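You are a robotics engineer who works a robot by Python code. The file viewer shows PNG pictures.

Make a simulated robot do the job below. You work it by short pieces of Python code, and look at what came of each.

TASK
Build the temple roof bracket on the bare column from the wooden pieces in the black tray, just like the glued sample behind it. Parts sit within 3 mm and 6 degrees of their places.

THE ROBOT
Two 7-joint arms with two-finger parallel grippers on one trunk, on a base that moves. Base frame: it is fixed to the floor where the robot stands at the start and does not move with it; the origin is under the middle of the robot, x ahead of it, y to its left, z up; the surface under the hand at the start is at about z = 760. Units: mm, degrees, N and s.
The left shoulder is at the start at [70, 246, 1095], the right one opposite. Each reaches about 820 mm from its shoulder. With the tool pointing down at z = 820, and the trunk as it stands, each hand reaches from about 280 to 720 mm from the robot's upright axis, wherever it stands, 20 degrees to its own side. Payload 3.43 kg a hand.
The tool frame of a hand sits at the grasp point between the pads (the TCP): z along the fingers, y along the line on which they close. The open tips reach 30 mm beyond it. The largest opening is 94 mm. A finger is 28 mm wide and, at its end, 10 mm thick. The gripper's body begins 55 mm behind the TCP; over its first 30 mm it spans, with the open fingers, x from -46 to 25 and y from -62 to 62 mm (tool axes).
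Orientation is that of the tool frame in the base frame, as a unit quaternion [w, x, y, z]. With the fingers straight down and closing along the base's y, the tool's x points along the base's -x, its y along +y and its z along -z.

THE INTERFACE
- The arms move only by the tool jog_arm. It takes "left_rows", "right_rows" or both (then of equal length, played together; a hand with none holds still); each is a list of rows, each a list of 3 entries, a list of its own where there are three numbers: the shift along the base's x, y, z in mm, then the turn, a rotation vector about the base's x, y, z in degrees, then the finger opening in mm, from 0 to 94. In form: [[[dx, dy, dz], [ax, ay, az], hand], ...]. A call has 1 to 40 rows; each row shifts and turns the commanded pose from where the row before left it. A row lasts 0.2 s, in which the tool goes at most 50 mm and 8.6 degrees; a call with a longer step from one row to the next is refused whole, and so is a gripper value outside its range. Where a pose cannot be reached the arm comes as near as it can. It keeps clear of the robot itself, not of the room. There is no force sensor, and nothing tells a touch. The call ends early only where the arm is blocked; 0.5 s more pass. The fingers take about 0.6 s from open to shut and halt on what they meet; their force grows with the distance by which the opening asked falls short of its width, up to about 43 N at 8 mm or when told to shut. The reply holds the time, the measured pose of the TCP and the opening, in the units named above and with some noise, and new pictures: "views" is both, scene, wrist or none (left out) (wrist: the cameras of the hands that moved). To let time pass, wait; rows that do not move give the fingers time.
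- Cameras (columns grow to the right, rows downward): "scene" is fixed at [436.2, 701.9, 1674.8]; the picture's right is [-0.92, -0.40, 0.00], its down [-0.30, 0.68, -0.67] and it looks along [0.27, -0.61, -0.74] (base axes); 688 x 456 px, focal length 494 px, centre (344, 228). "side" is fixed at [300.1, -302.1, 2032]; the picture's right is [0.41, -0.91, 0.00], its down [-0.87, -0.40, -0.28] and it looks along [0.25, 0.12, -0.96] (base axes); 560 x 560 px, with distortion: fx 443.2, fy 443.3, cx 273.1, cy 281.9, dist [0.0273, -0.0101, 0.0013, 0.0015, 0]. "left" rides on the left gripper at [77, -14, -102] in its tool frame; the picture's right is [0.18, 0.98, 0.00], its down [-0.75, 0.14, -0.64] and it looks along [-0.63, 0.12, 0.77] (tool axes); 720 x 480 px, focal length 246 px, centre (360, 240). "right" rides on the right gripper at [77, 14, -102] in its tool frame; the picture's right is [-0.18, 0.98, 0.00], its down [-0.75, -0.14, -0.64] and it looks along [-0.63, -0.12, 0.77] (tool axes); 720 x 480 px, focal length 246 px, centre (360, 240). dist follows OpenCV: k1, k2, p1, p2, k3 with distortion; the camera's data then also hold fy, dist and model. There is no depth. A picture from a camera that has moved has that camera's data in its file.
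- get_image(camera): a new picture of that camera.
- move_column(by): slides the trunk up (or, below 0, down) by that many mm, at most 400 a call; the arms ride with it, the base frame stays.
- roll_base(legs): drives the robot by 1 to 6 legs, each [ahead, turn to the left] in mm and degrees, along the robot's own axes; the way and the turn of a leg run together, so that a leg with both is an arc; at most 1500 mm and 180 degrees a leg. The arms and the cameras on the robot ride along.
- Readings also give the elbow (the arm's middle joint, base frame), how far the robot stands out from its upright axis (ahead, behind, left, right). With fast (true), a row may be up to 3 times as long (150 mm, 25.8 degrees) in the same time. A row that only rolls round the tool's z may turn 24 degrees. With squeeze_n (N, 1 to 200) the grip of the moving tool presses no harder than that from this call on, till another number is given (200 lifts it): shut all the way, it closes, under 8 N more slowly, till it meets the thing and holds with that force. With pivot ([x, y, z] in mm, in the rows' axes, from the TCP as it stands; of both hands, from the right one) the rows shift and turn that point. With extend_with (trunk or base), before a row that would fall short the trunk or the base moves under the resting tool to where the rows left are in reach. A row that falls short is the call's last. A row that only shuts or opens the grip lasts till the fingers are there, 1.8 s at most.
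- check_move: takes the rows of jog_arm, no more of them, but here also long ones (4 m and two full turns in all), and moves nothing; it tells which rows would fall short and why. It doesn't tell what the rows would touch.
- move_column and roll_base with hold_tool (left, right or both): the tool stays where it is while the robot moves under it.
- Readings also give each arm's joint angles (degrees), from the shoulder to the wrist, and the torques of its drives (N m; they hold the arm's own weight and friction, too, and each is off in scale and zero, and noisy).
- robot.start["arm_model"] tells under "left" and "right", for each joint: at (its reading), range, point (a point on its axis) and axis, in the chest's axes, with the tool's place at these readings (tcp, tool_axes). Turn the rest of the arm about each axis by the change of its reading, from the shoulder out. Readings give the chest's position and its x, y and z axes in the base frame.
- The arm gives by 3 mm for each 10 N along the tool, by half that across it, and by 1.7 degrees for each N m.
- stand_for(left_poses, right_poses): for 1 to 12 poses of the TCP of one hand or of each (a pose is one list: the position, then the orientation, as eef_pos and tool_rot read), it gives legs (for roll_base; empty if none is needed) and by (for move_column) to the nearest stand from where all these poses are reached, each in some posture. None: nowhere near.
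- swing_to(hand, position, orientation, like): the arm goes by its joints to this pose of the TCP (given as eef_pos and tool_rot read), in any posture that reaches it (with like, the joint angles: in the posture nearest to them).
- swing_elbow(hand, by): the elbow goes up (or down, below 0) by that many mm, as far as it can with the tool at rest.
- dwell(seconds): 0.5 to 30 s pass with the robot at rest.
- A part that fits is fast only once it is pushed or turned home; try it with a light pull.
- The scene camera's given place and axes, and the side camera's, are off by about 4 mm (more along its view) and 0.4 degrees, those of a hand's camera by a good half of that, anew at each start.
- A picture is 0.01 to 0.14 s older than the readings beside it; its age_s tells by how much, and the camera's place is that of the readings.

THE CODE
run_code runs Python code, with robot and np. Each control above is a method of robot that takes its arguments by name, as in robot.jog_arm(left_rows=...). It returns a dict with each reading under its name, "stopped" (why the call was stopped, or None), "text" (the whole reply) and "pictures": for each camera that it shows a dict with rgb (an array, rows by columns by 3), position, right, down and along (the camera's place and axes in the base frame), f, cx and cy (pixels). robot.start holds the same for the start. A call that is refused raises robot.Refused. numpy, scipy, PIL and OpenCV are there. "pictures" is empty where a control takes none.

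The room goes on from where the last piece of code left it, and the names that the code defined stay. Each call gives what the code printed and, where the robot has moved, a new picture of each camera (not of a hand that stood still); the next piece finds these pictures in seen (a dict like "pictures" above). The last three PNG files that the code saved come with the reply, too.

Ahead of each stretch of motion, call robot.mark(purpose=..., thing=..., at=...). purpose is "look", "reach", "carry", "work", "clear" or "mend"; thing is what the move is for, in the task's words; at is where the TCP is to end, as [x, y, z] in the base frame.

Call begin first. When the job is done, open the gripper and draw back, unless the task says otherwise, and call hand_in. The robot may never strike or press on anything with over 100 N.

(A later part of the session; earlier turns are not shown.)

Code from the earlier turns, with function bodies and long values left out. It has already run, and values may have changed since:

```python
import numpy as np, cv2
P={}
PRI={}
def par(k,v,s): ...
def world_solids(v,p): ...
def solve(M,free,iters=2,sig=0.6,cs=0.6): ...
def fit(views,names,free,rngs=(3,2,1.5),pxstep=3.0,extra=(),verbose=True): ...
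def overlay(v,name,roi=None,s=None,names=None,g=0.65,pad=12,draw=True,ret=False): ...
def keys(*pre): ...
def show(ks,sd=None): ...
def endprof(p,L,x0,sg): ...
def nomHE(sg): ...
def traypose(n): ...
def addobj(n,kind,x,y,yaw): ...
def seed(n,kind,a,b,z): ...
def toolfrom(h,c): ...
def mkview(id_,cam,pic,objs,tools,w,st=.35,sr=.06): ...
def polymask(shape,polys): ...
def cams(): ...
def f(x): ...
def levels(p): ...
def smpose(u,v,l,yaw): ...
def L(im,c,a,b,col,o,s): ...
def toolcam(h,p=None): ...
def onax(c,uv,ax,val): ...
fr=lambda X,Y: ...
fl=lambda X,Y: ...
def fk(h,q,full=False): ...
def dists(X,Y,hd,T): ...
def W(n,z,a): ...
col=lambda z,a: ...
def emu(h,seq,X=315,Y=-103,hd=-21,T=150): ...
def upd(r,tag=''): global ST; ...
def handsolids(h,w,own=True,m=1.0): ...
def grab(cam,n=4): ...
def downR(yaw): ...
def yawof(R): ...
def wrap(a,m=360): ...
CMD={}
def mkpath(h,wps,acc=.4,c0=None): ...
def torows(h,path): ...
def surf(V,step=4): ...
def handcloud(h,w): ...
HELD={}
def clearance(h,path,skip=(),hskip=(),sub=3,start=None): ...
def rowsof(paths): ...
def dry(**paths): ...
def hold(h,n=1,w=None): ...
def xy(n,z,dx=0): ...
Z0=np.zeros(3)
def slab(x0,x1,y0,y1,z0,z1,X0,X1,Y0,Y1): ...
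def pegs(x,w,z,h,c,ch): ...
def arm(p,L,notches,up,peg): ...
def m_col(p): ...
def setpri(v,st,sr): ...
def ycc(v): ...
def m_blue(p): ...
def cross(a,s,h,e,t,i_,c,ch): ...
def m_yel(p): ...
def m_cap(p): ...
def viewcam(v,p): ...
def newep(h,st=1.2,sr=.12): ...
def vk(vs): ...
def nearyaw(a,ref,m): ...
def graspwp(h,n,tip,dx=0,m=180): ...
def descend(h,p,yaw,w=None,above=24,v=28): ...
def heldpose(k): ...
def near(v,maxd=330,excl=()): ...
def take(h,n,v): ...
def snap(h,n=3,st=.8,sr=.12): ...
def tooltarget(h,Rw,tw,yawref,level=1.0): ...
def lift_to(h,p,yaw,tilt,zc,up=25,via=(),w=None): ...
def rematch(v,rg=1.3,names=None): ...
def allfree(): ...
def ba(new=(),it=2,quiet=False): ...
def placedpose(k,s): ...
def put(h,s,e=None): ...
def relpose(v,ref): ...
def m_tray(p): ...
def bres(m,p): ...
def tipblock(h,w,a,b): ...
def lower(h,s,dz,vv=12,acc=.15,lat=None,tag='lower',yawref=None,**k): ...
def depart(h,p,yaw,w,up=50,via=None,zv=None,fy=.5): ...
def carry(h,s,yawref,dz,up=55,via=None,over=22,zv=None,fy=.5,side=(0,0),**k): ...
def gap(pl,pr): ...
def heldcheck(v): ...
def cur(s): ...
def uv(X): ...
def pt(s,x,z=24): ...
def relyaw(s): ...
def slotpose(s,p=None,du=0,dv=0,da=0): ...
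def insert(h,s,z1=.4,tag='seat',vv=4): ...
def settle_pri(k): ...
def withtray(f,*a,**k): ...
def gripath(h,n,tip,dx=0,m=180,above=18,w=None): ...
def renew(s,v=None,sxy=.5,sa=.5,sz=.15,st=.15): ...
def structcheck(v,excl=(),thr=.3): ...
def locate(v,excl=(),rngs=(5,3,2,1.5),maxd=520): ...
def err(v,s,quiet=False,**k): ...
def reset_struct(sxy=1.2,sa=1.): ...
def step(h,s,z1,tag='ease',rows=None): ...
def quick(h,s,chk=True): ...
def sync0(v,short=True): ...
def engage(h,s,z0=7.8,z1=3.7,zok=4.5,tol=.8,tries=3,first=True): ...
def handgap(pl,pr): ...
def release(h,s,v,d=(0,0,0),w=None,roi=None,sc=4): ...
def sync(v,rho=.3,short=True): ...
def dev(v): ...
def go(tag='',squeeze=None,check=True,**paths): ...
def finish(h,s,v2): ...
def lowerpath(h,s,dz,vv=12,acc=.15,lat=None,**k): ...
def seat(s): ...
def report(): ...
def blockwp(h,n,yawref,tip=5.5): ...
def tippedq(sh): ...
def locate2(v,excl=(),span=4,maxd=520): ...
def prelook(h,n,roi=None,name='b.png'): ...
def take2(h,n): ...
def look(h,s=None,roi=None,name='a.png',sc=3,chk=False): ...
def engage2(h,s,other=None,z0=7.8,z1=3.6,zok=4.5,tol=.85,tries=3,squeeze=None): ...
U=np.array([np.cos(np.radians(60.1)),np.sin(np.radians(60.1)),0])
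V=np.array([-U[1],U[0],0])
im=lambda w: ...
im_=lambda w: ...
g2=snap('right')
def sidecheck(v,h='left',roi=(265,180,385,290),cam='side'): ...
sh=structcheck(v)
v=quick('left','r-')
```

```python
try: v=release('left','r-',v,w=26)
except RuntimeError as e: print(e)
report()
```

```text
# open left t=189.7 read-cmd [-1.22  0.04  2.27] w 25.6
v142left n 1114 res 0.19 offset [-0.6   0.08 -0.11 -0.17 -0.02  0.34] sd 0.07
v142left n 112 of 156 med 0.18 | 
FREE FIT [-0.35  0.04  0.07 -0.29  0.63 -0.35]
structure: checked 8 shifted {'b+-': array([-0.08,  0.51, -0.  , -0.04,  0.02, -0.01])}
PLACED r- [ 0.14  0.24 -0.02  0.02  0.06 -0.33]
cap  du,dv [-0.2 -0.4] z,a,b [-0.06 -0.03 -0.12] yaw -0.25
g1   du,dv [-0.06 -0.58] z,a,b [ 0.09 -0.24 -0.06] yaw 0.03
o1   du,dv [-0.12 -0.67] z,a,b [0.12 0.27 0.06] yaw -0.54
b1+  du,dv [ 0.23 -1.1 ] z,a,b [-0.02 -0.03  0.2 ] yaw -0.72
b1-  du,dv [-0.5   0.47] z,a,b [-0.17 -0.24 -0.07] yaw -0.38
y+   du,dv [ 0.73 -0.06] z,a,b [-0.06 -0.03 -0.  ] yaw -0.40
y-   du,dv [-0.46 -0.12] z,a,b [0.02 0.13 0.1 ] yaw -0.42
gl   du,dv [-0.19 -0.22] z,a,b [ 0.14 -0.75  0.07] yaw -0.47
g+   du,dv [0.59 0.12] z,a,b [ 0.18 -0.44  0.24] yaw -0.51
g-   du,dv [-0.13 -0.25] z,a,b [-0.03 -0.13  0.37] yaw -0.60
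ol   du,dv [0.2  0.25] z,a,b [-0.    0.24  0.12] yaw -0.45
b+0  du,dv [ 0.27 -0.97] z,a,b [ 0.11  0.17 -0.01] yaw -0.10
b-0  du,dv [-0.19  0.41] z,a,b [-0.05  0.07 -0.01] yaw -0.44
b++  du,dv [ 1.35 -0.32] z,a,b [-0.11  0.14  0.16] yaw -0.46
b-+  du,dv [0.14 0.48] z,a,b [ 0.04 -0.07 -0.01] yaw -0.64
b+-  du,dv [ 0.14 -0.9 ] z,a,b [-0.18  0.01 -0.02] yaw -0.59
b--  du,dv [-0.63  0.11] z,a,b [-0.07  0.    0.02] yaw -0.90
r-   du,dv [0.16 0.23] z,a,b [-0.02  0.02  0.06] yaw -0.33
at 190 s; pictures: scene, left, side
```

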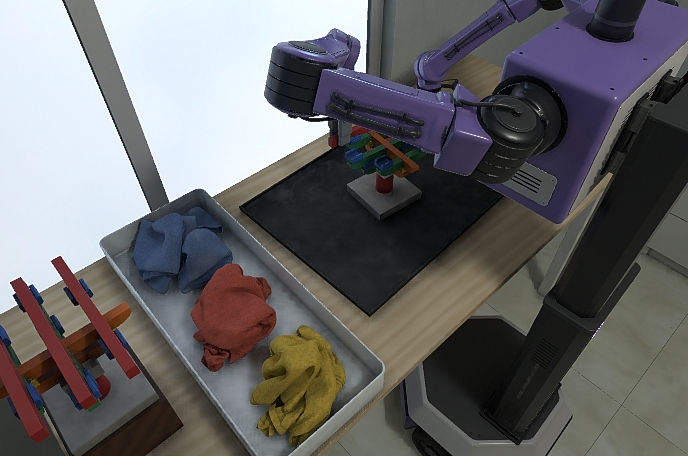

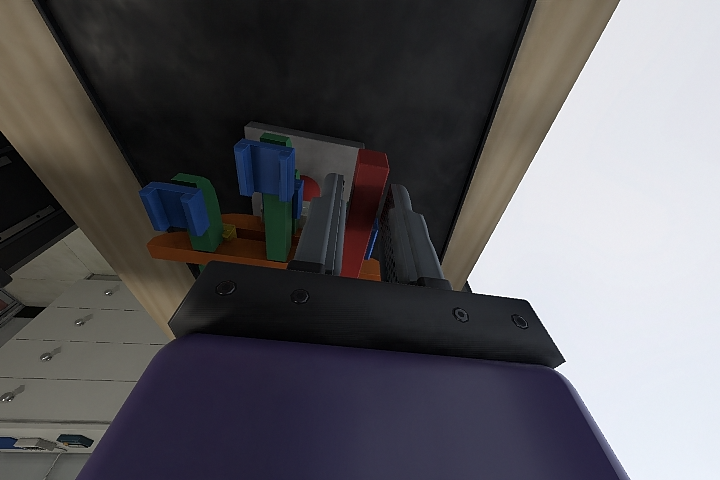

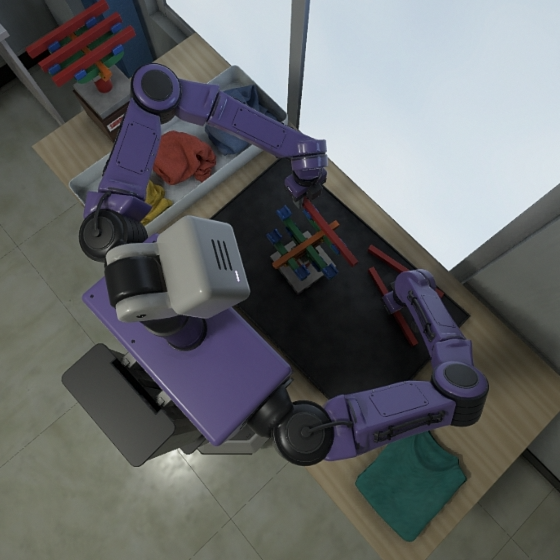

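```python
C0=np.array([P['COL.x'],P['COL.y'],0]); c=CMD['left']
rest=C0+240*U-15*V+[0,0,1060]
pl=mkpath('left',[dict(p=c['p']+[0,0,42],r=18,v=30,tilt=Z0),dict(p=rest,yaw=160,w=50)],acc=.3)
print(len(pl),rest,withtray(clearance,'left',pl))
print(seat('r+'))
pr0,p=carry('right','r+',60,24,up=205,over=22,fy=.5,**seat('r+'))
print(len(pr0),p,withtray(clearance,'right',pr0)); print([ (np.round(a['p']).astype(int).tolist()) for a in pr0])
print(handgap(pl,pr0)); print(robot.check_move(**rowsof(dict(left=pl,right=pr0)))['text'])
```

```text
14 [ 853.58   -1.44 1060.  ] [(5.9, 0, 'hand', '@r-'), (7.2, 0, 'hand', '@b+-'), (15.8, 0, 'hand', '@b+0'), (19.5, 0, 'hand', '@g-')]
{'du': np.float64(0.0), 'dv': np.float64(0.04796060612122659), 'da': np.float64(-0.26321226580517193)}
17 [ 668.14 -173.    979.19] [(14.1, 9, 'part', '@r-'), (16.0, 16, 'part', '@b++'), (16.0, 16, 'part', '@b-+'), (23.2, 10, 'hand', '@r-')]
[[705, -488, 806], [705, -488, 828], [705, -488, 857], [705, -488, 886], [705, -488, 915], [705, -488, 945], [705, -488, 974], [704, -476, 1003], [699, -435, 1011], [694, -391, 1017], [689, -348, 1021], [684, -304, 1024], [678, -261, 1025], [673, -217, 1025], [669, -184, 1025], [668, -173, 1010], [668, -173, 1003]]
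[248, 248, 256, 264, 272, 277, 286, 284, 258, 234, 210, 184, 156, 127, 109, 109, 111]
every row is in reach
at 190 s; pictures: scene, side
```

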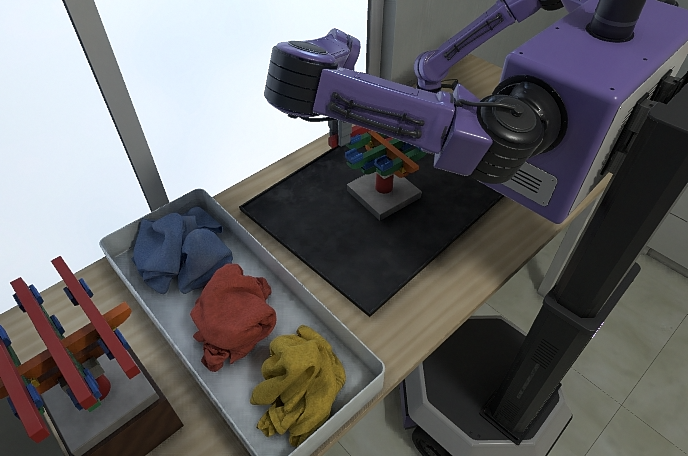

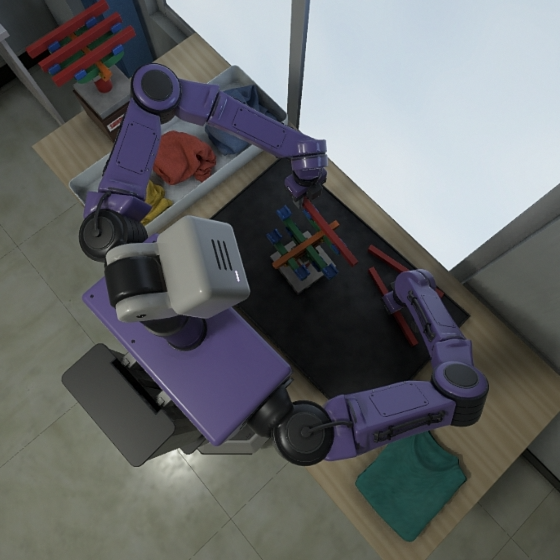

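```python
pr,p=carry('right','r+',60,24,up=222,over=28,fy=.5,**seat('r+'))
cl=withtray(clearance,'right',pr); print(len(pr),cl); assert all(c_[0]>19 for c_ in cl if c_[1]<len(pr)-2)
robot.mark(purpose='carry',thing='red beam',at=np.round(p).tolist())
r=go('carry',left=pl,right=pr)
v=look('right','r+',(130,0,530,290),sc=3,chk=True); sync(v,0,short=False)
```

```text
18 [(16.0, 17, 'part', '@b++'), (16.0, 17, 'part', '@b-+'), (24.9, 9, 'part', '@r-')]
# carry left t=193.8 read-cmd [1.42 1.64 0.8 ] w 48.9 q [127, 59, 47, 110, 78, 90, 17]
# carry right t=193.8 read-cmd [0.46 0.7  0.81] w 15.1 q [110, 5, 66, 106, -54, -75, 33]
v143right inliers [1190, 1184, 1093, 819, 762, 731, 609, 532, 529] offset [ 0.05  1.02  0.94  0.11 -0.05 -0.11] sd 0.08
held change [-0.01  0.04 -0.43 -0.15  0.57 -0.19] sd [1.   0.1  0.43 0.17 0.53 0.09]
structure: checked 12 shifted {'b1-': array([ 0.19, -0.5 ,  0.01,  0.2 ,  0.06,  1.  ]), 'b+-': array([ 0.46, -0.06,  0.03,  0.05,  0.  ,  0.17]), 'b-+': array([-0.35,  0.11,  0.02,  0.16, -0.01,  0.22]), 'r-': array([ 0.01,  0.37, -0.11,  0.85, -0.19,  0.02])}
seat {'du': 0.0, 'dv': 0.1, 'da': -0.32}
>>> part - seat r+ [ 0.95  0.63 25.34] rot [-0.    0.19 -0.17]
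at 194 s; pictures: scene, right, left, side, a.png
```

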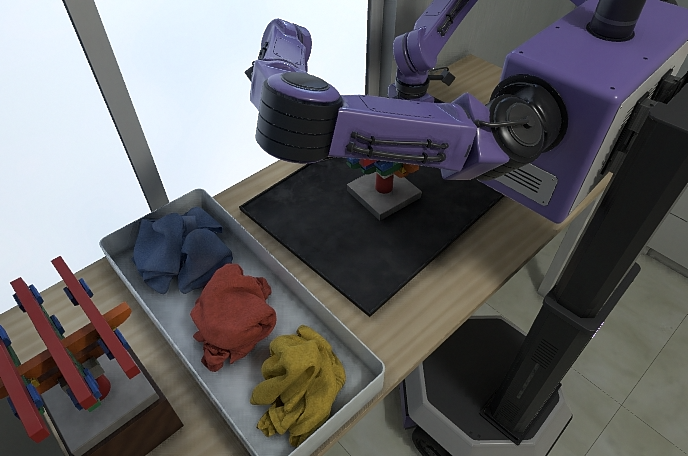

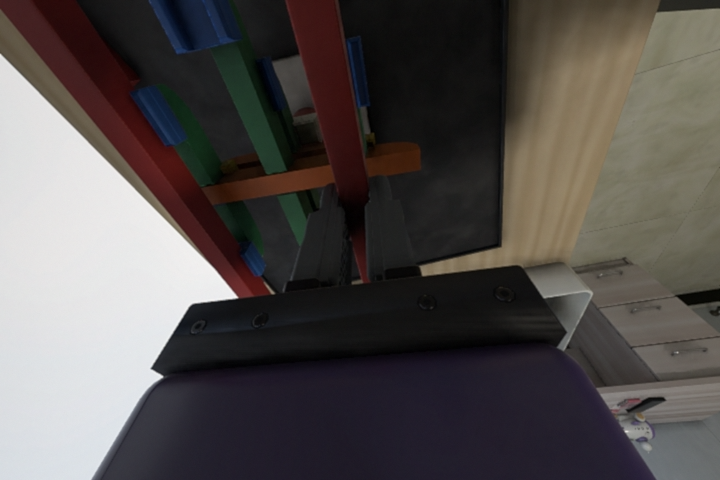

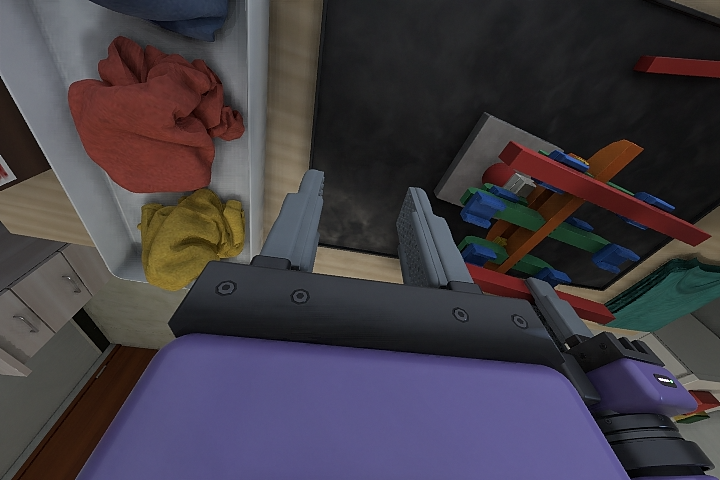

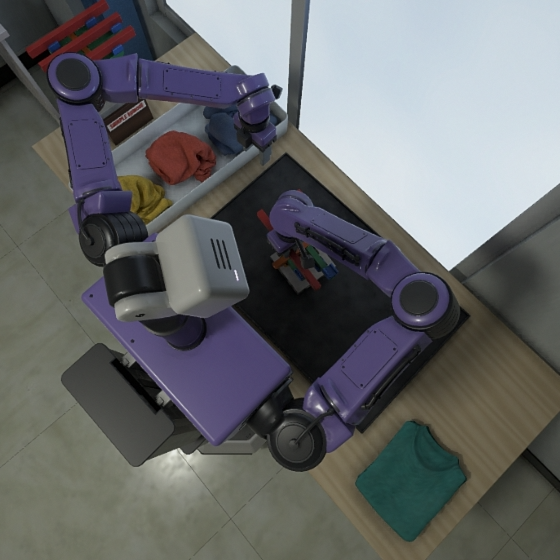

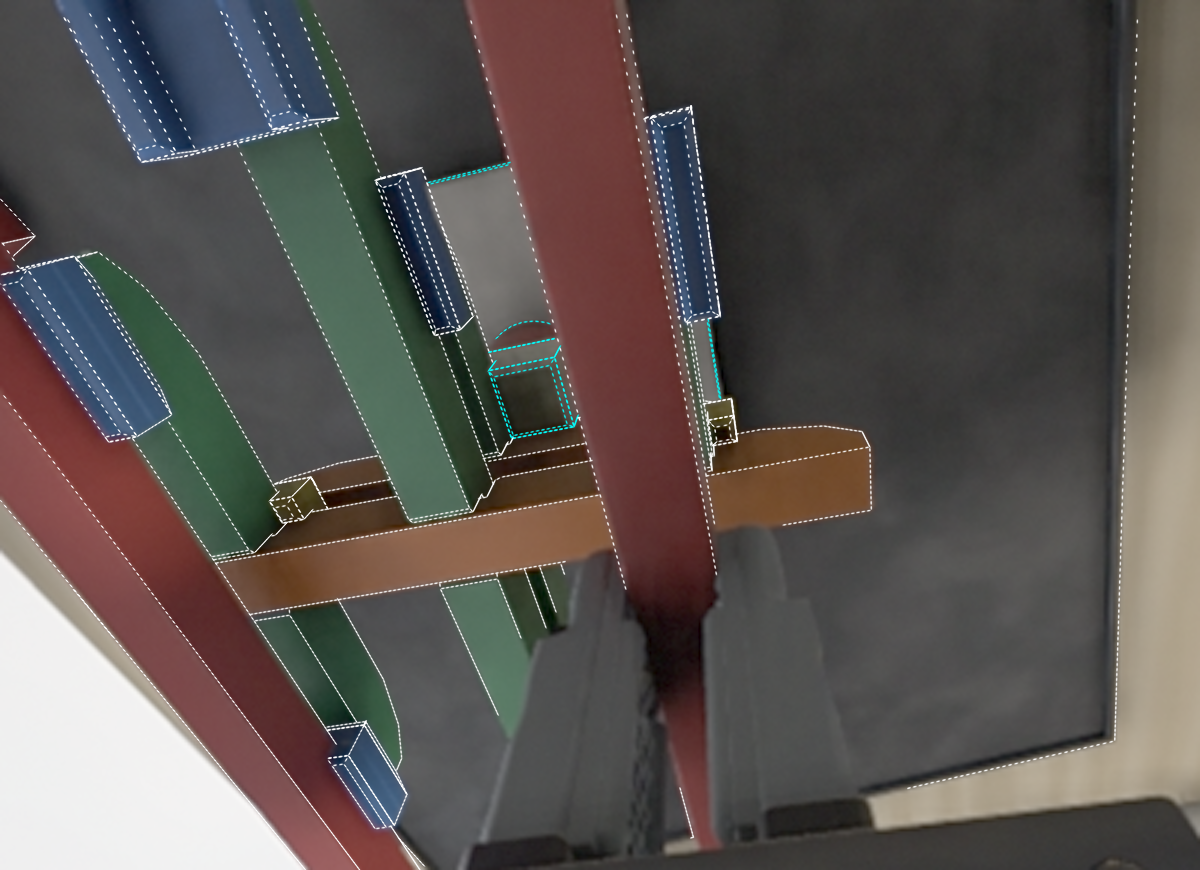

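```python
go('lower',right=lowerpath('right','r+',10.0,**seat('r+'))); v=quick('right','r+')
def crosscheck(v,roi=(420,100,720,340)):
    _,Rt,tt=viewcam(v,P); R_,t_=HELD['right']['pose'](P); Rw=Rt@R_; tw=tt+Rt@t_
    for a in 'xyz': par('tmp.'+a,0,2 if a=='x' else .25)
    o=dict(name='tmp',kind='beam',pose=lambda p:(Rw,tw+U*p['tmp.x']+V*p['tmp.y']+[0,0,p['tmp.z']]))
    w=snap('left',6); w['objs']=[x for x in w['objs'] if not x.get('tool')]+[o]; w['tools']['right']=(Rt,tt)
    locate2(w,excl=['tmp'],span=2.5)
    sd,_=fit([w],['tmp'],keys('tmp.'),rngs=(3,2,1.5),pxstep=1.); show(keys('tmp.'),sd); overlay(w,'b.png',roi,4,g=.6)
    d=P['tmp.x']
    for a in 'xyz': P.pop('tmp.'+a); PRI.pop('tmp.'+a)
    return d
crosscheck(v)
```

```text
# lower right t=194.8 read-cmd [-0.18 -1.6   0.16] w 15.1
v144right n 1544 res 0.28 offset [-0.24 -0.79  0.48  0.03 -0.29 -0.17] sd 0.06
dev [-0.24 -0.79  0.48]
structure: checked 13 shifted {'y+': array([-0.48,  0.19, -0.01, -0.  ,  0.02, -0.03]), 'b1-': array([ 0.27, -0.05,  0.01,  0.22,  0.06,  0.79]), 'y-': array([-0.23,  0.45, -0.02, -0.02, -0.01, -0.04]), 'g-': array([-0.4 ,  0.14,  0.01, -0.03, -0.05, -0.32]), 'r-': array([ 0.01,  0.25, -0.1 ,  0.84, -0.17,  0.23])}
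>>> part - seat r+ [-0.7  -0.33 10.49] rot [-0.24 -0.18 -0.17]
v145left inliers [1422, 1406, 1402, 1398, 1358, 1269, 1235, 1106, 923] offset [ 2.05  0.18 -0.52  0.03  0.19  0.03] sd 0.14
v145left n 196 of 325 med 0.23 | 
tmp.x=0.60(0.63)  tmp.y=-0.25(0.16)  tmp.z=-0.30(0.20)
at 195 s; pictures: scene, right, side, b.png
```

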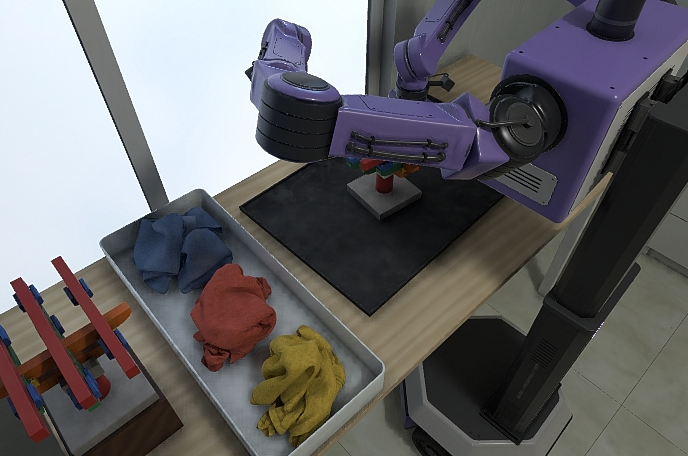

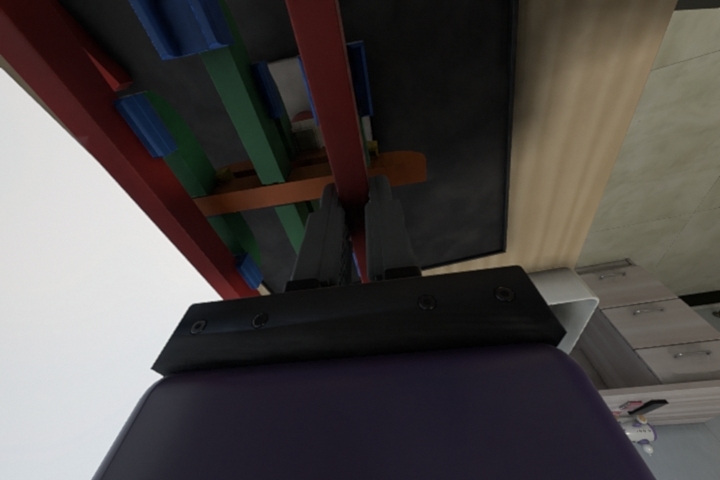

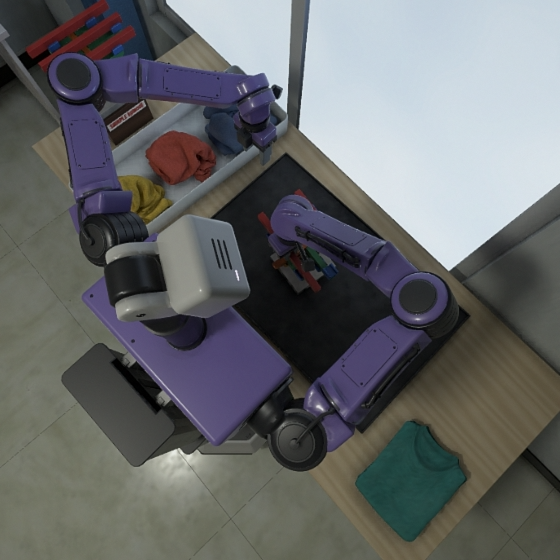

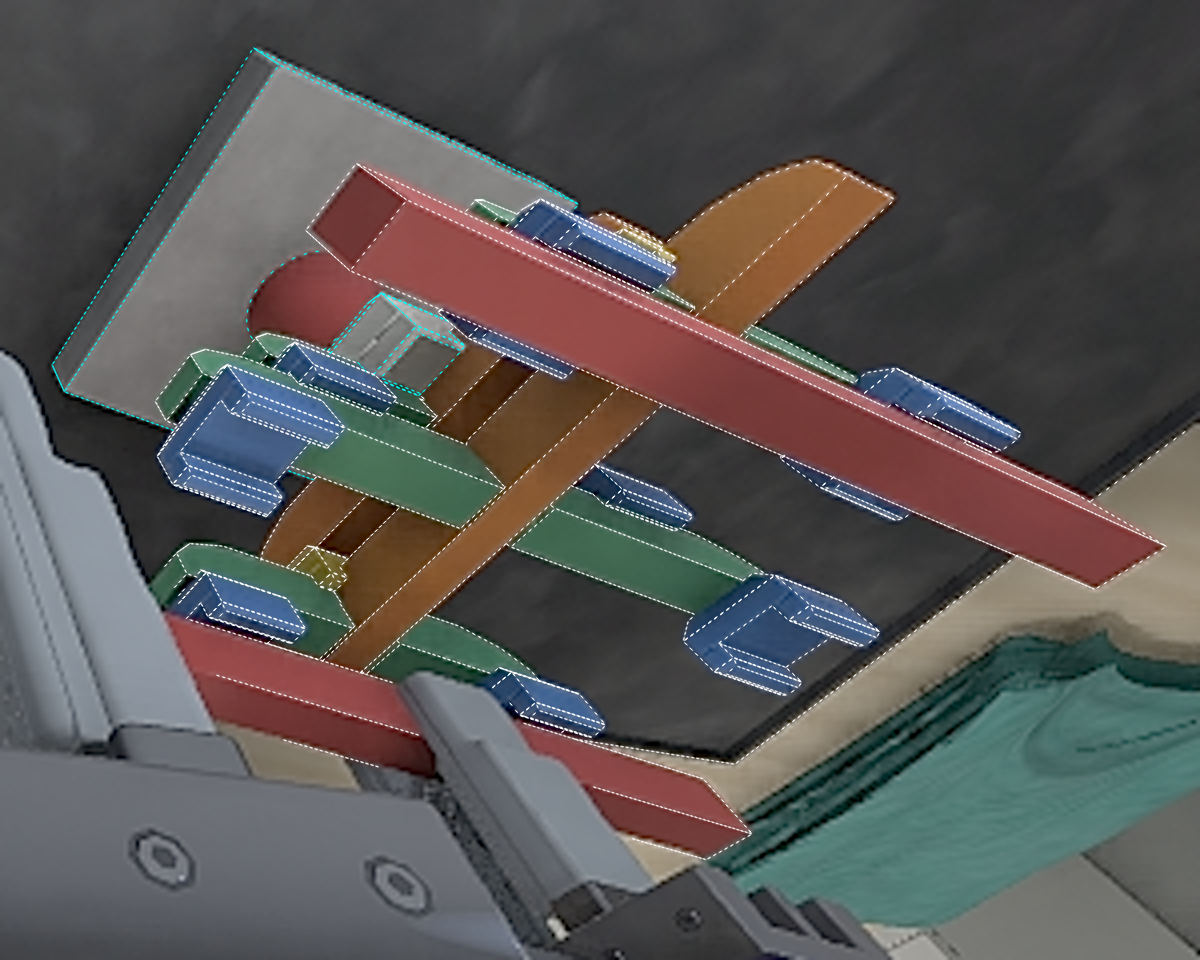

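```python
sync(v,.4)
step('right','r+',5.0,rows=3); v=quick('right','r+'); e=v['serr'][0]
tip_=any(abs(d[2])>.4 or abs(d[4])>.45 or np.abs(d[:2]).max()>1 for d in v['shift'].values()); print(tip_)
if not tip_ and abs(e[1])<1.3:
    sync(v,.4); step('right','r+',0.7,rows=2); v=quick('right','r+')
```

```text
step [ 0.11  0.38 -5.22]
# ease right t=195.6 read-cmd [ 0.32 -0.7  -0.34] w 15.1
v146right n 1608 res 0.28 offset [-0.33  0.31  0.36 -0.02 -0.29 -0.16] sd 0.05
dev [-0.42  0.04  0.53]
structure: checked 12 shifted {'y+': array([-0.6 ,  0.18, -0.01, -0.01,  0.  ,  0.04]), 'y-': array([-0.11,  0.39, -0.01, -0.  ,  0.  ,  0.05]), 'g-': array([ 0.34,  0.21,  0.01, -0.03, -0.05, -0.17]), 'r-': array([ 0.01,  0.23, -0.1 ,  0.84, -0.16,  0.22])}
>>> part - seat r+ [0.18 0.29 5.36] rot [-0.27 -0.13 -0.16]
False
step [ 0.1  -0.26 -4.36]
# ease right t=196.4 read-cmd [-0.98 -1.    0.56] w 15.1
v147right n 1613 res 0.25 offset [-0.52  0.06  0.24 -0.17  0.17 -0.2 ] sd 0.05
dev [-0.68  0.09  0.43]
structure: checked 12 shifted {'y+': array([-0.56,  0.12, -0.01, -0.01,  0.01,  0.02]), 'y-': array([-0.25,  0.69, -0.02, -0.02, -0.01, -0.02]), 'g-': array([-0.42,  0.19,  0.02, -0.01, -0.08, -0.07]), 'r-': array([ 0.01,  0.19, -0.1 ,  0.82, -0.16,  0.19])}
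>>> part - seat r+ [-0.35  0.51  0.93] rot [ 0.06  0.23 -0.2 ]
at 196 s; pictures: scene, right, side
```

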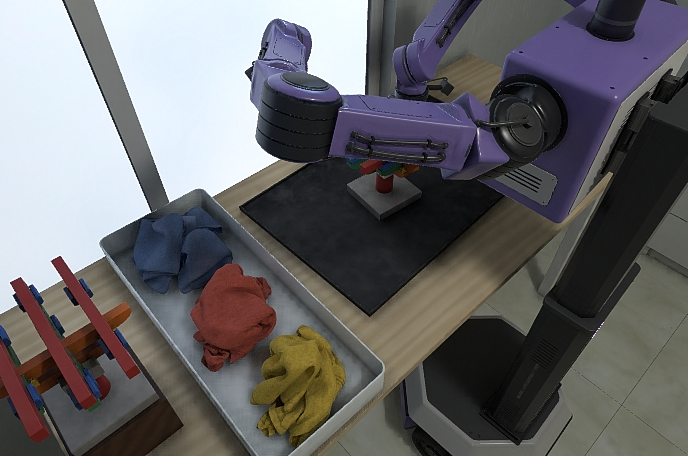

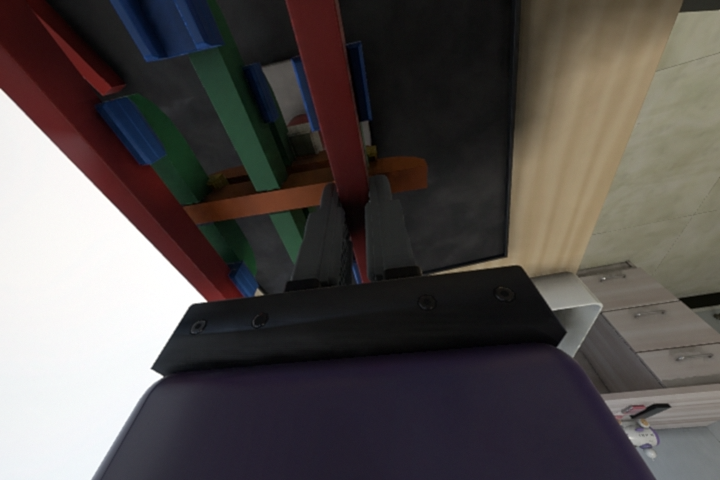

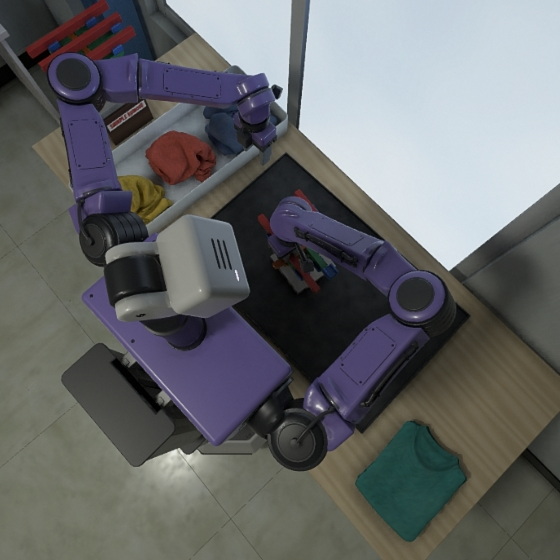

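```python
try: v=release('right','r+',v,w=25)
except RuntimeError as e: print(e)
pb=np.array([P['R3.x'],P['R3.y'],P['trayz']+34.5]); yb=nearyaw(P['R3.yaw'],70,180)
pr=depart('right',pb+[0,0,36],yb,29,up=48,via=(780,-385),zv=1035)
print(len(pr),pb,yb,withtray(clearance,'right',pr)); print([ (np.round(a['p']).astype(int).tolist()) for a in pr])
```

```text
# open right t=196.9 read-cmd [-0.68 -0.9   0.36] w 25.1
v148right n 1591 res 0.26 offset [-0.18  0.14 -0.07 -0.19  0.19  0.31] sd 0.05
v148right n 176 of 228 med 0.20 | 
FREE FIT [-0.3   0.39  2.   -1.48  3.86 -1.09]
not seated?
14 [ 817.69 -487.01  799.21] 77.42181201600562 [(4.7, 1, 'hand', '@r+'), (17.6, 0, 'hand', '@b-+'), (18.8, 13, 'hand', 'R3'), (19.3, 0, 'hand', '@b++'), (20.8, 0, 'hand', '@g+'), (21.3, 0, 'hand', '@ol')]
[[668, -173, 987], [668, -173, 1009], [680, -196, 1028], [701, -236, 1030], [722, -276, 1031], [743, -315, 1032], [763, -355, 1025], [780, -390, 1004], [792, -419, 972], [801, -441, 934], [808, -462, 895], [815, -479, 863], [818, -487, 843], [818, -487, 835]]
at 197 s; pictures: scene, right, side, a.png
```

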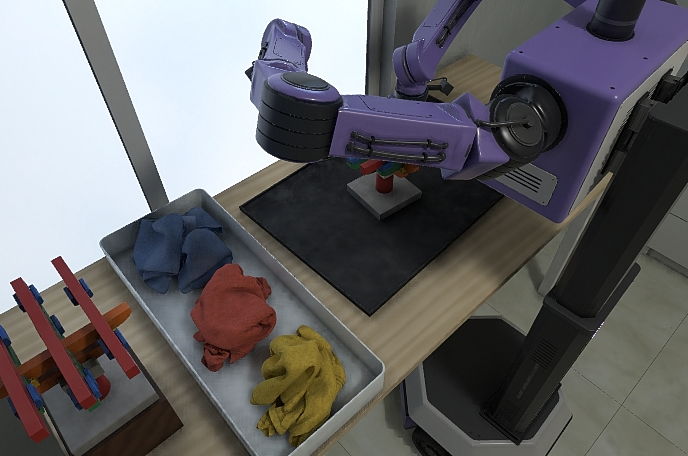

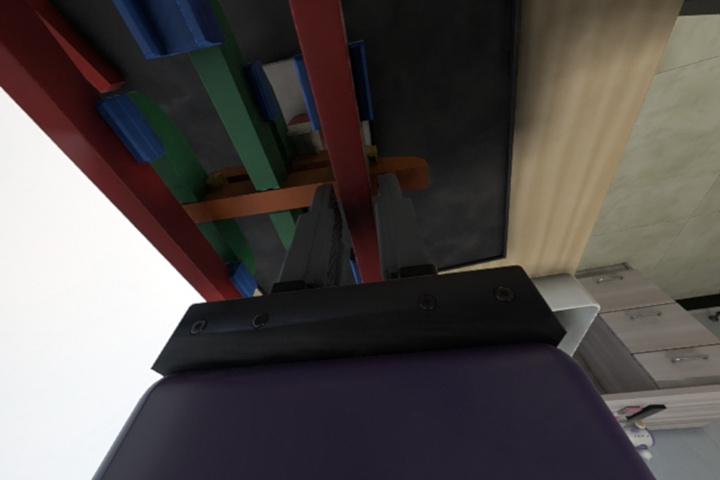

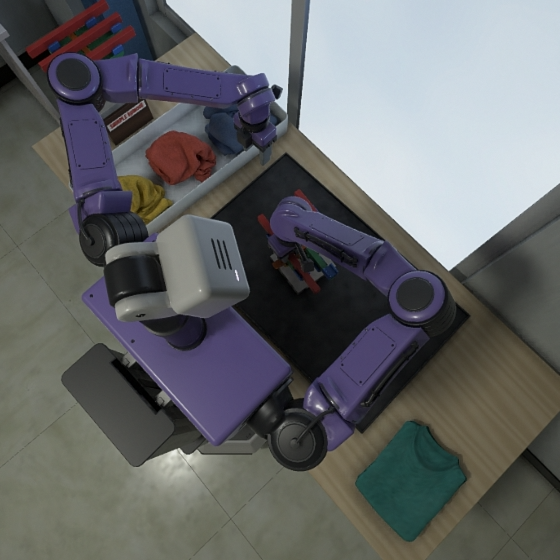

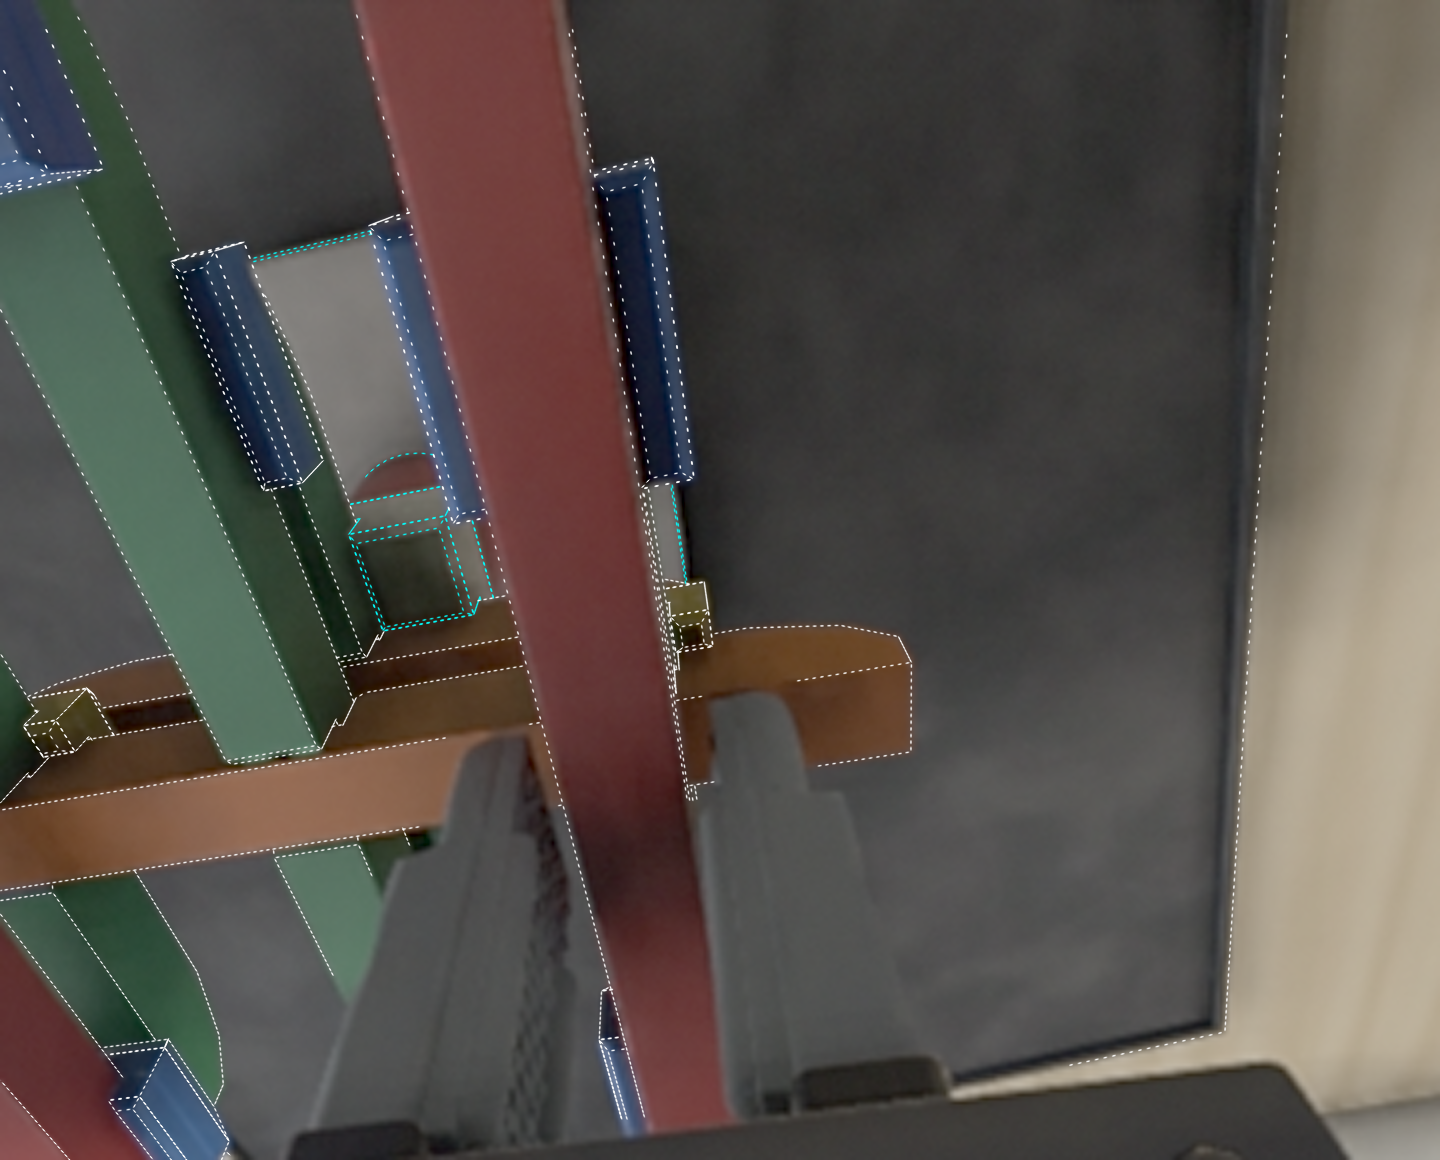

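```python
k='@r+'
P.update({k+'.z':0,k+'.a':0,k+'.b':0,k+'.c':-.4}); PRI[k+'.a']=(0,.4)
w=snap('left',6); locate2(w,excl=[k],span=2.5)
sd,_=fit([w],[k],keys(k+'.'),rngs=(4,3,2,1.5),pxstep=1.); show(keys(k+'.'),sd); overlay(w,'b.png',(440,200,660,330),5,g=.6)
```

```text
v149left inliers [1349, 1341, 1339, 1332, 1279, 1242, 1195, 1070, 900] offset [ 2.15  0.25 -0.31  0.05  0.2   0.01] sd 0.14
v149left n 185 of 253 med 0.13 | 
@r+.x=-0.30(0.79)  @r+.y=0.78(0.60)  @r+.z=-0.31(0.78)  @r+.a=-0.41(0.35)  @r+.b=0.09(0.44)  @r+.c=-0.33(0.33)
at 197 s; pictures: b.png
```

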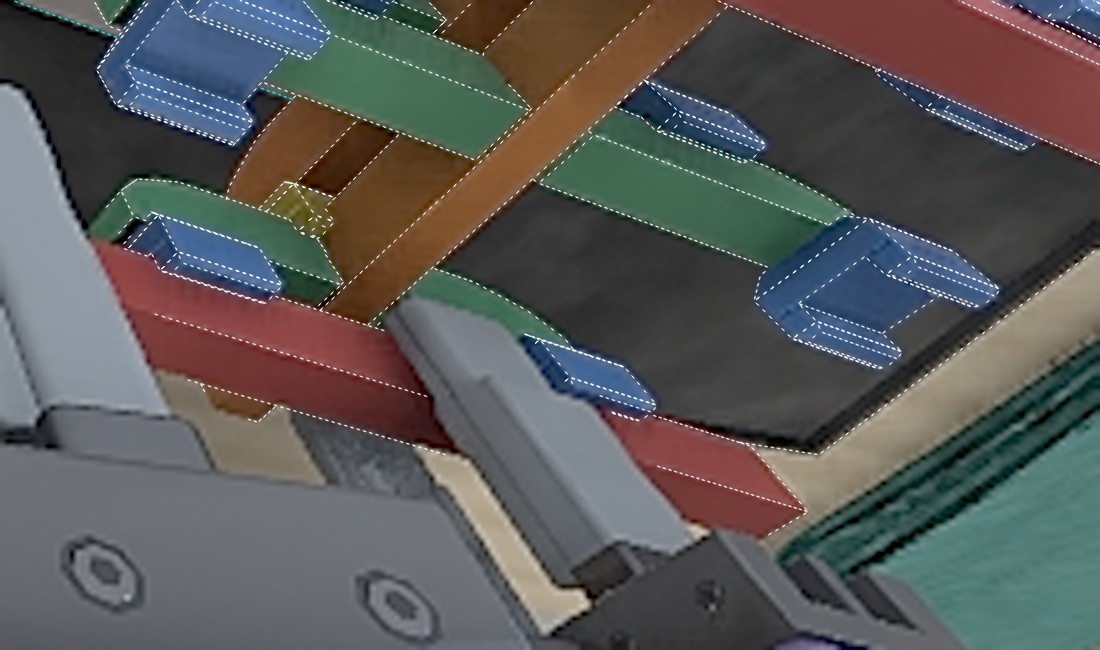

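```python
settle_pri(k); P[k+'.z']=0; P[k+'.a']=0; P[k+'.b']=0; ba([w],quiet=True); print(np.round([P[a] for a in keys(k+'.')],2))
vbad['used']=True; sync(vbad,0)
pr=depart('right',pb+[0,0,36],yb,29,up=48,via=(790,-395),zv=1035); cl=withtray(clearance,'right',pr); assert all(c_[0]>17 for c_ in cl if c_[1]>1)
robot.mark(purpose='reach',thing='red beam',at=np.round(pb).tolist())
r=go('reach',right=pr)
vr=snap('right'); locate2(vr); print(dev(vr)); overlay(vr,'b.png',(100,0,720,400),2,g=.55)
```

```text
[-0.08  0.68 -0.01 -0.03 -0.03 -0.32]
# reach right t=201.1 read-cmd [-0.09 -2.29 -1.41] w 28.6 q [80, 20, 65, 52, -60, -73, -46]
v150right inliers [201, 200, 198, 196, 196, 72, 72, 69, 56] offset [-0.42  0.12 -1.09  0.01 -0.04 -0.19] sd 0.40
[-0.42  0.12 -1.09]
at 201 s; pictures: scene, right, side, b.png
```

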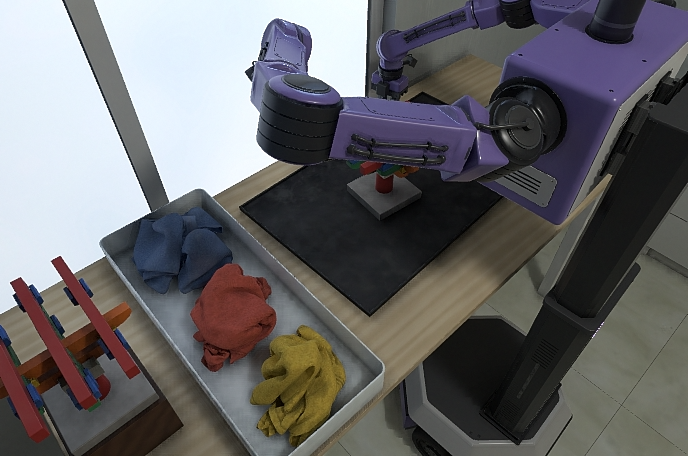

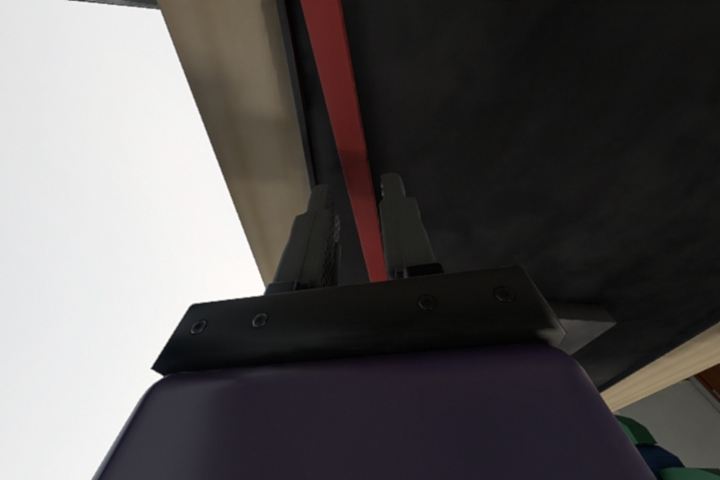

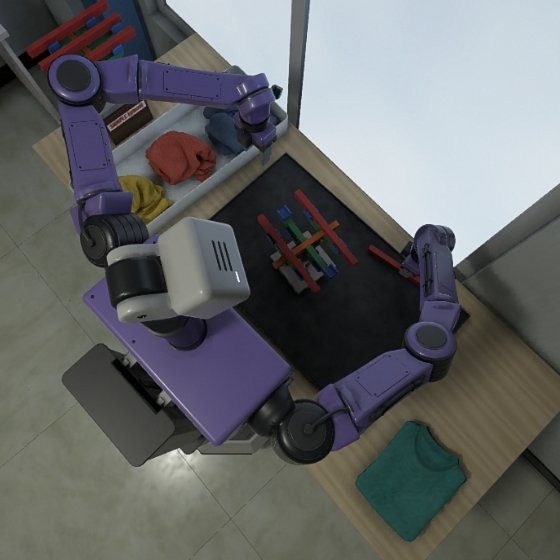

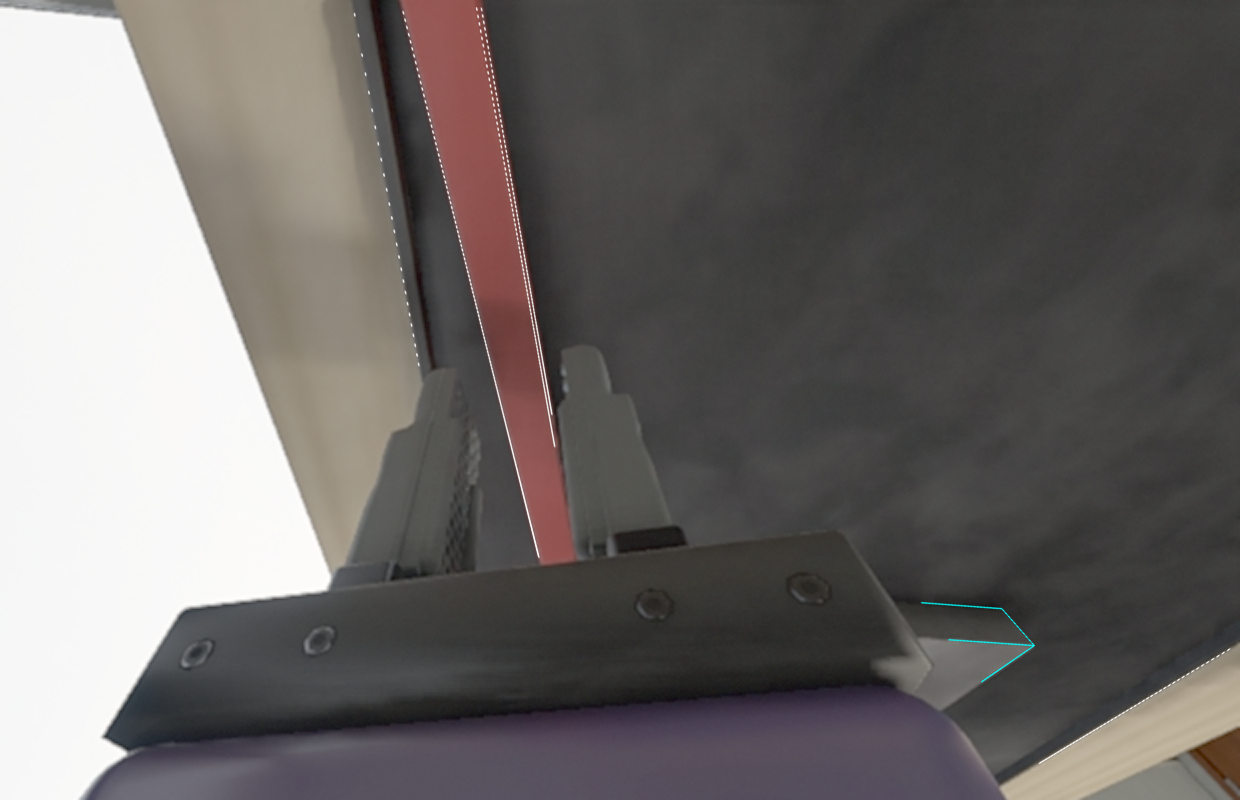

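```python
ba([vr],quiet=True); sync(vr,.2,short=False)
pr,pg,cl=gripath('right','R3',5,w=28); assert min([c_[0] for c_ in cl if c_[3]!='R3']+[99])>4
r=go('grip',squeeze=30,right=pr)
g2=snap('right'); locate2(g2,span=2); take('right','R3',g2); PRI['hR3.x']=(P['hR3.x'],.8); PRI['hR3.z']=(P['hR3.z'],.4)
rematch(g2,1.5,['hR3']); ba([],it=1,quiet=True)
print(seat('r0'))
pr,p=carry('right','r0',60,24,up=222,over=28,fy=.5,**seat('r0'))
cl=withtray(clearance,'right',pr); print(len(pr),p,cl,min(handgap(hold('left',1),pr))); print(robot.check_move(**rowsof(dict(right=pr)))['text'])
```

```text
grip clearance [(4.4, 2, 'hand', 'TRAY'), (7.4, 2, 'hand', 'R3')]
# grip right t=203.2 read-cmd [0.13 0.81 0.99] w 15.1
v151right inliers [139, 139, 139, 139, 139, 101, 95, 82, 81] offset [-0.01  0.64  0.35  0.04  0.07  0.18] sd 0.45
v151right n 59 res 0.08 offset [-0.16 -0.08  0.16  0.12  0.03  0.08] sd 1.06
as it lay, in tool frame [-0.04 -0.17 35.16] yaw -0.07706563688431345
v151right n 87 of 127 med 0.11 | 
hR3.x=-0.05(1.50)  hR3.y=-0.13(0.16)  hR3.z=35.30(0.23)  hR3.a=0.08(0.38)  hR3.b=-0.09(0.23)  hR3.c=-0.16(0.07)
{'du': np.float64(0.0), 'dv': np.float64(-0.17164938086469855), 'da': np.float64(-0.28100621876040055)}
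18 [ 720.89 -202.04  980.24] [(4.9, 0, 'part', 'TRAY'), (10.4, 0, 'hand', 'TRAY'), (15.9, 17, 'part', '@b+0'), (16.0, 17, 'part', '@b-0')] 90
every row is in reach
at 203 s; pictures: scene, right, side
```

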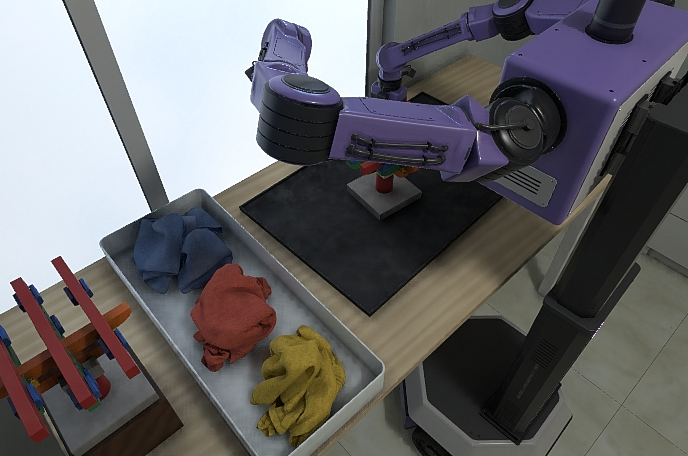

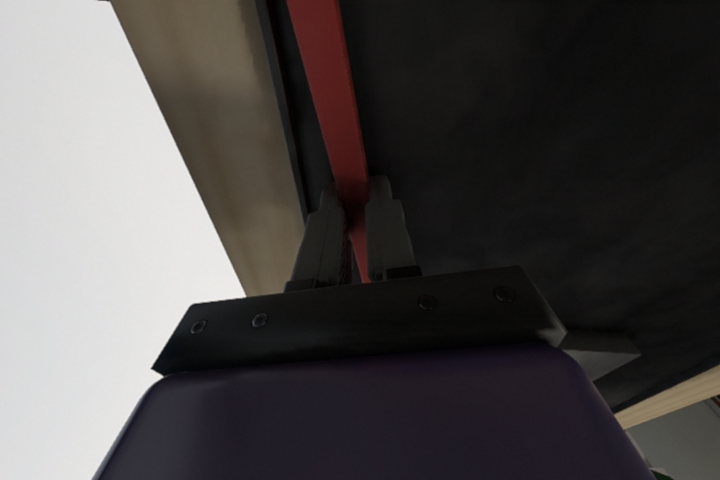

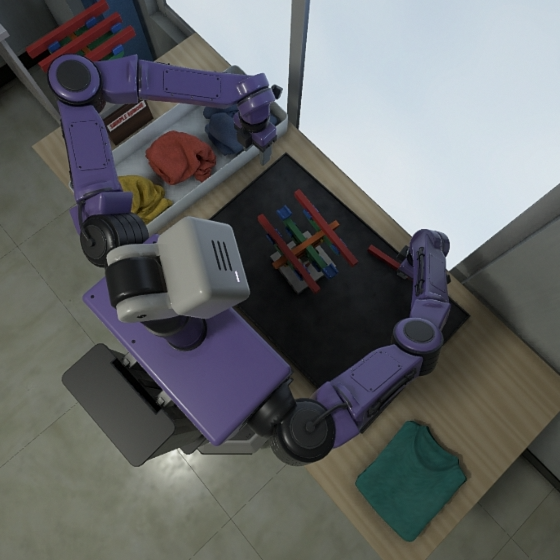

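```python
w=snap('left',6); locate2(w,span=2.5); sh=structcheck(w)
for q in ('b+0','b-0'): renew(q,w,.4,.4)
ba([w],quiet=True); print(seat('r0'),pt('b+0',0),pt('b-0',0))
pr,p=carry('right','r0',60,24,up=222,over=28,fy=.5,**seat('r0'))
robot.mark(purpose='carry',thing='red beam',at=np.round(p).tolist())
r=go('carry',right=pr)
v=look('right','r0',chk=True); sync(v,0,short=False)
dx=crosscheck(v)
```

```text
v152left inliers [1524, 1521, 1511, 1496, 1466, 1445, 1380, 1259, 1078] offset [ 1.51  0.4  -0.45  0.02  0.16  0.07] sd 0.13
structure: checked 15 shifted {'b1+': array([ 0.39, -0.67, -0.02, -0.02,  0.03,  0.05]), 'g-': array([-0.22,  0.32,  0.01, -0.03, -0.06,  0.04]), 'b++': array([ 0.3 , -0.05, -0.01,  0.01, -0.01,  0.24]), 'b-0': array([-0.56,  0.13,  0.04, -0.01, -0.04, -0.31])}
{'du': np.float64(0.0), 'dv': np.float64(-0.11733941061123423), 'da': np.float64(-0.2743425693840986)} [100.2   -0.88 190.04] [-100.54    0.49  189.99]
# carry right t=207.6 read-cmd [ 0.67 -1.32 -0.43] w 15.1 q [108, 6, 65, 96, -51, -78, 23]
v153right inliers [1122, 1011, 906, 856, 789, 646, 560, 458, 439] offset [ 0.59  0.37 -0.49  0.08 -0.08  0.11] sd 0.06
held change [ 0.    0.2  -0.08  0.79 -0.52 -0.12] sd [1.   0.11 0.44 0.26 0.65 0.12]
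structure: checked 14 shifted {'o1': array([-0.43, -0.18,  0.  ,  0.02, -0.  ,  0.11]), 'gl': array([ 0.01,  0.22, -0.  , -0.03, -0.  , -0.47]), 'b--': array([ 0.22,  0.49, -0.  ,  0.02,  0.01,  0.27]), 'r-': array([-0.  , -0.32,  0.04, -0.13,  0.05, -0.23])}
seat {'du': 0.0, 'dv': -0.12, 'da': -0.27}
>>> part - seat r0 [ 0.85 -0.2  23.77] rot [ 0.81 -0.11  0.02]
v154left inliers [1240, 1228, 1224, 1200, 1139, 1055, 1023, 932, 772] offset [ 1.78  0.34 -0.36  0.03  0.18  0.05] sd 0.14
v154left n 285 of 428 med 0.52 | 
tmp.x=-0.70(0.27)  tmp.y=0.07(0.11)  tmp.z=-0.14(0.20)
at 208 s; pictures: scene, right, side, b.png
```

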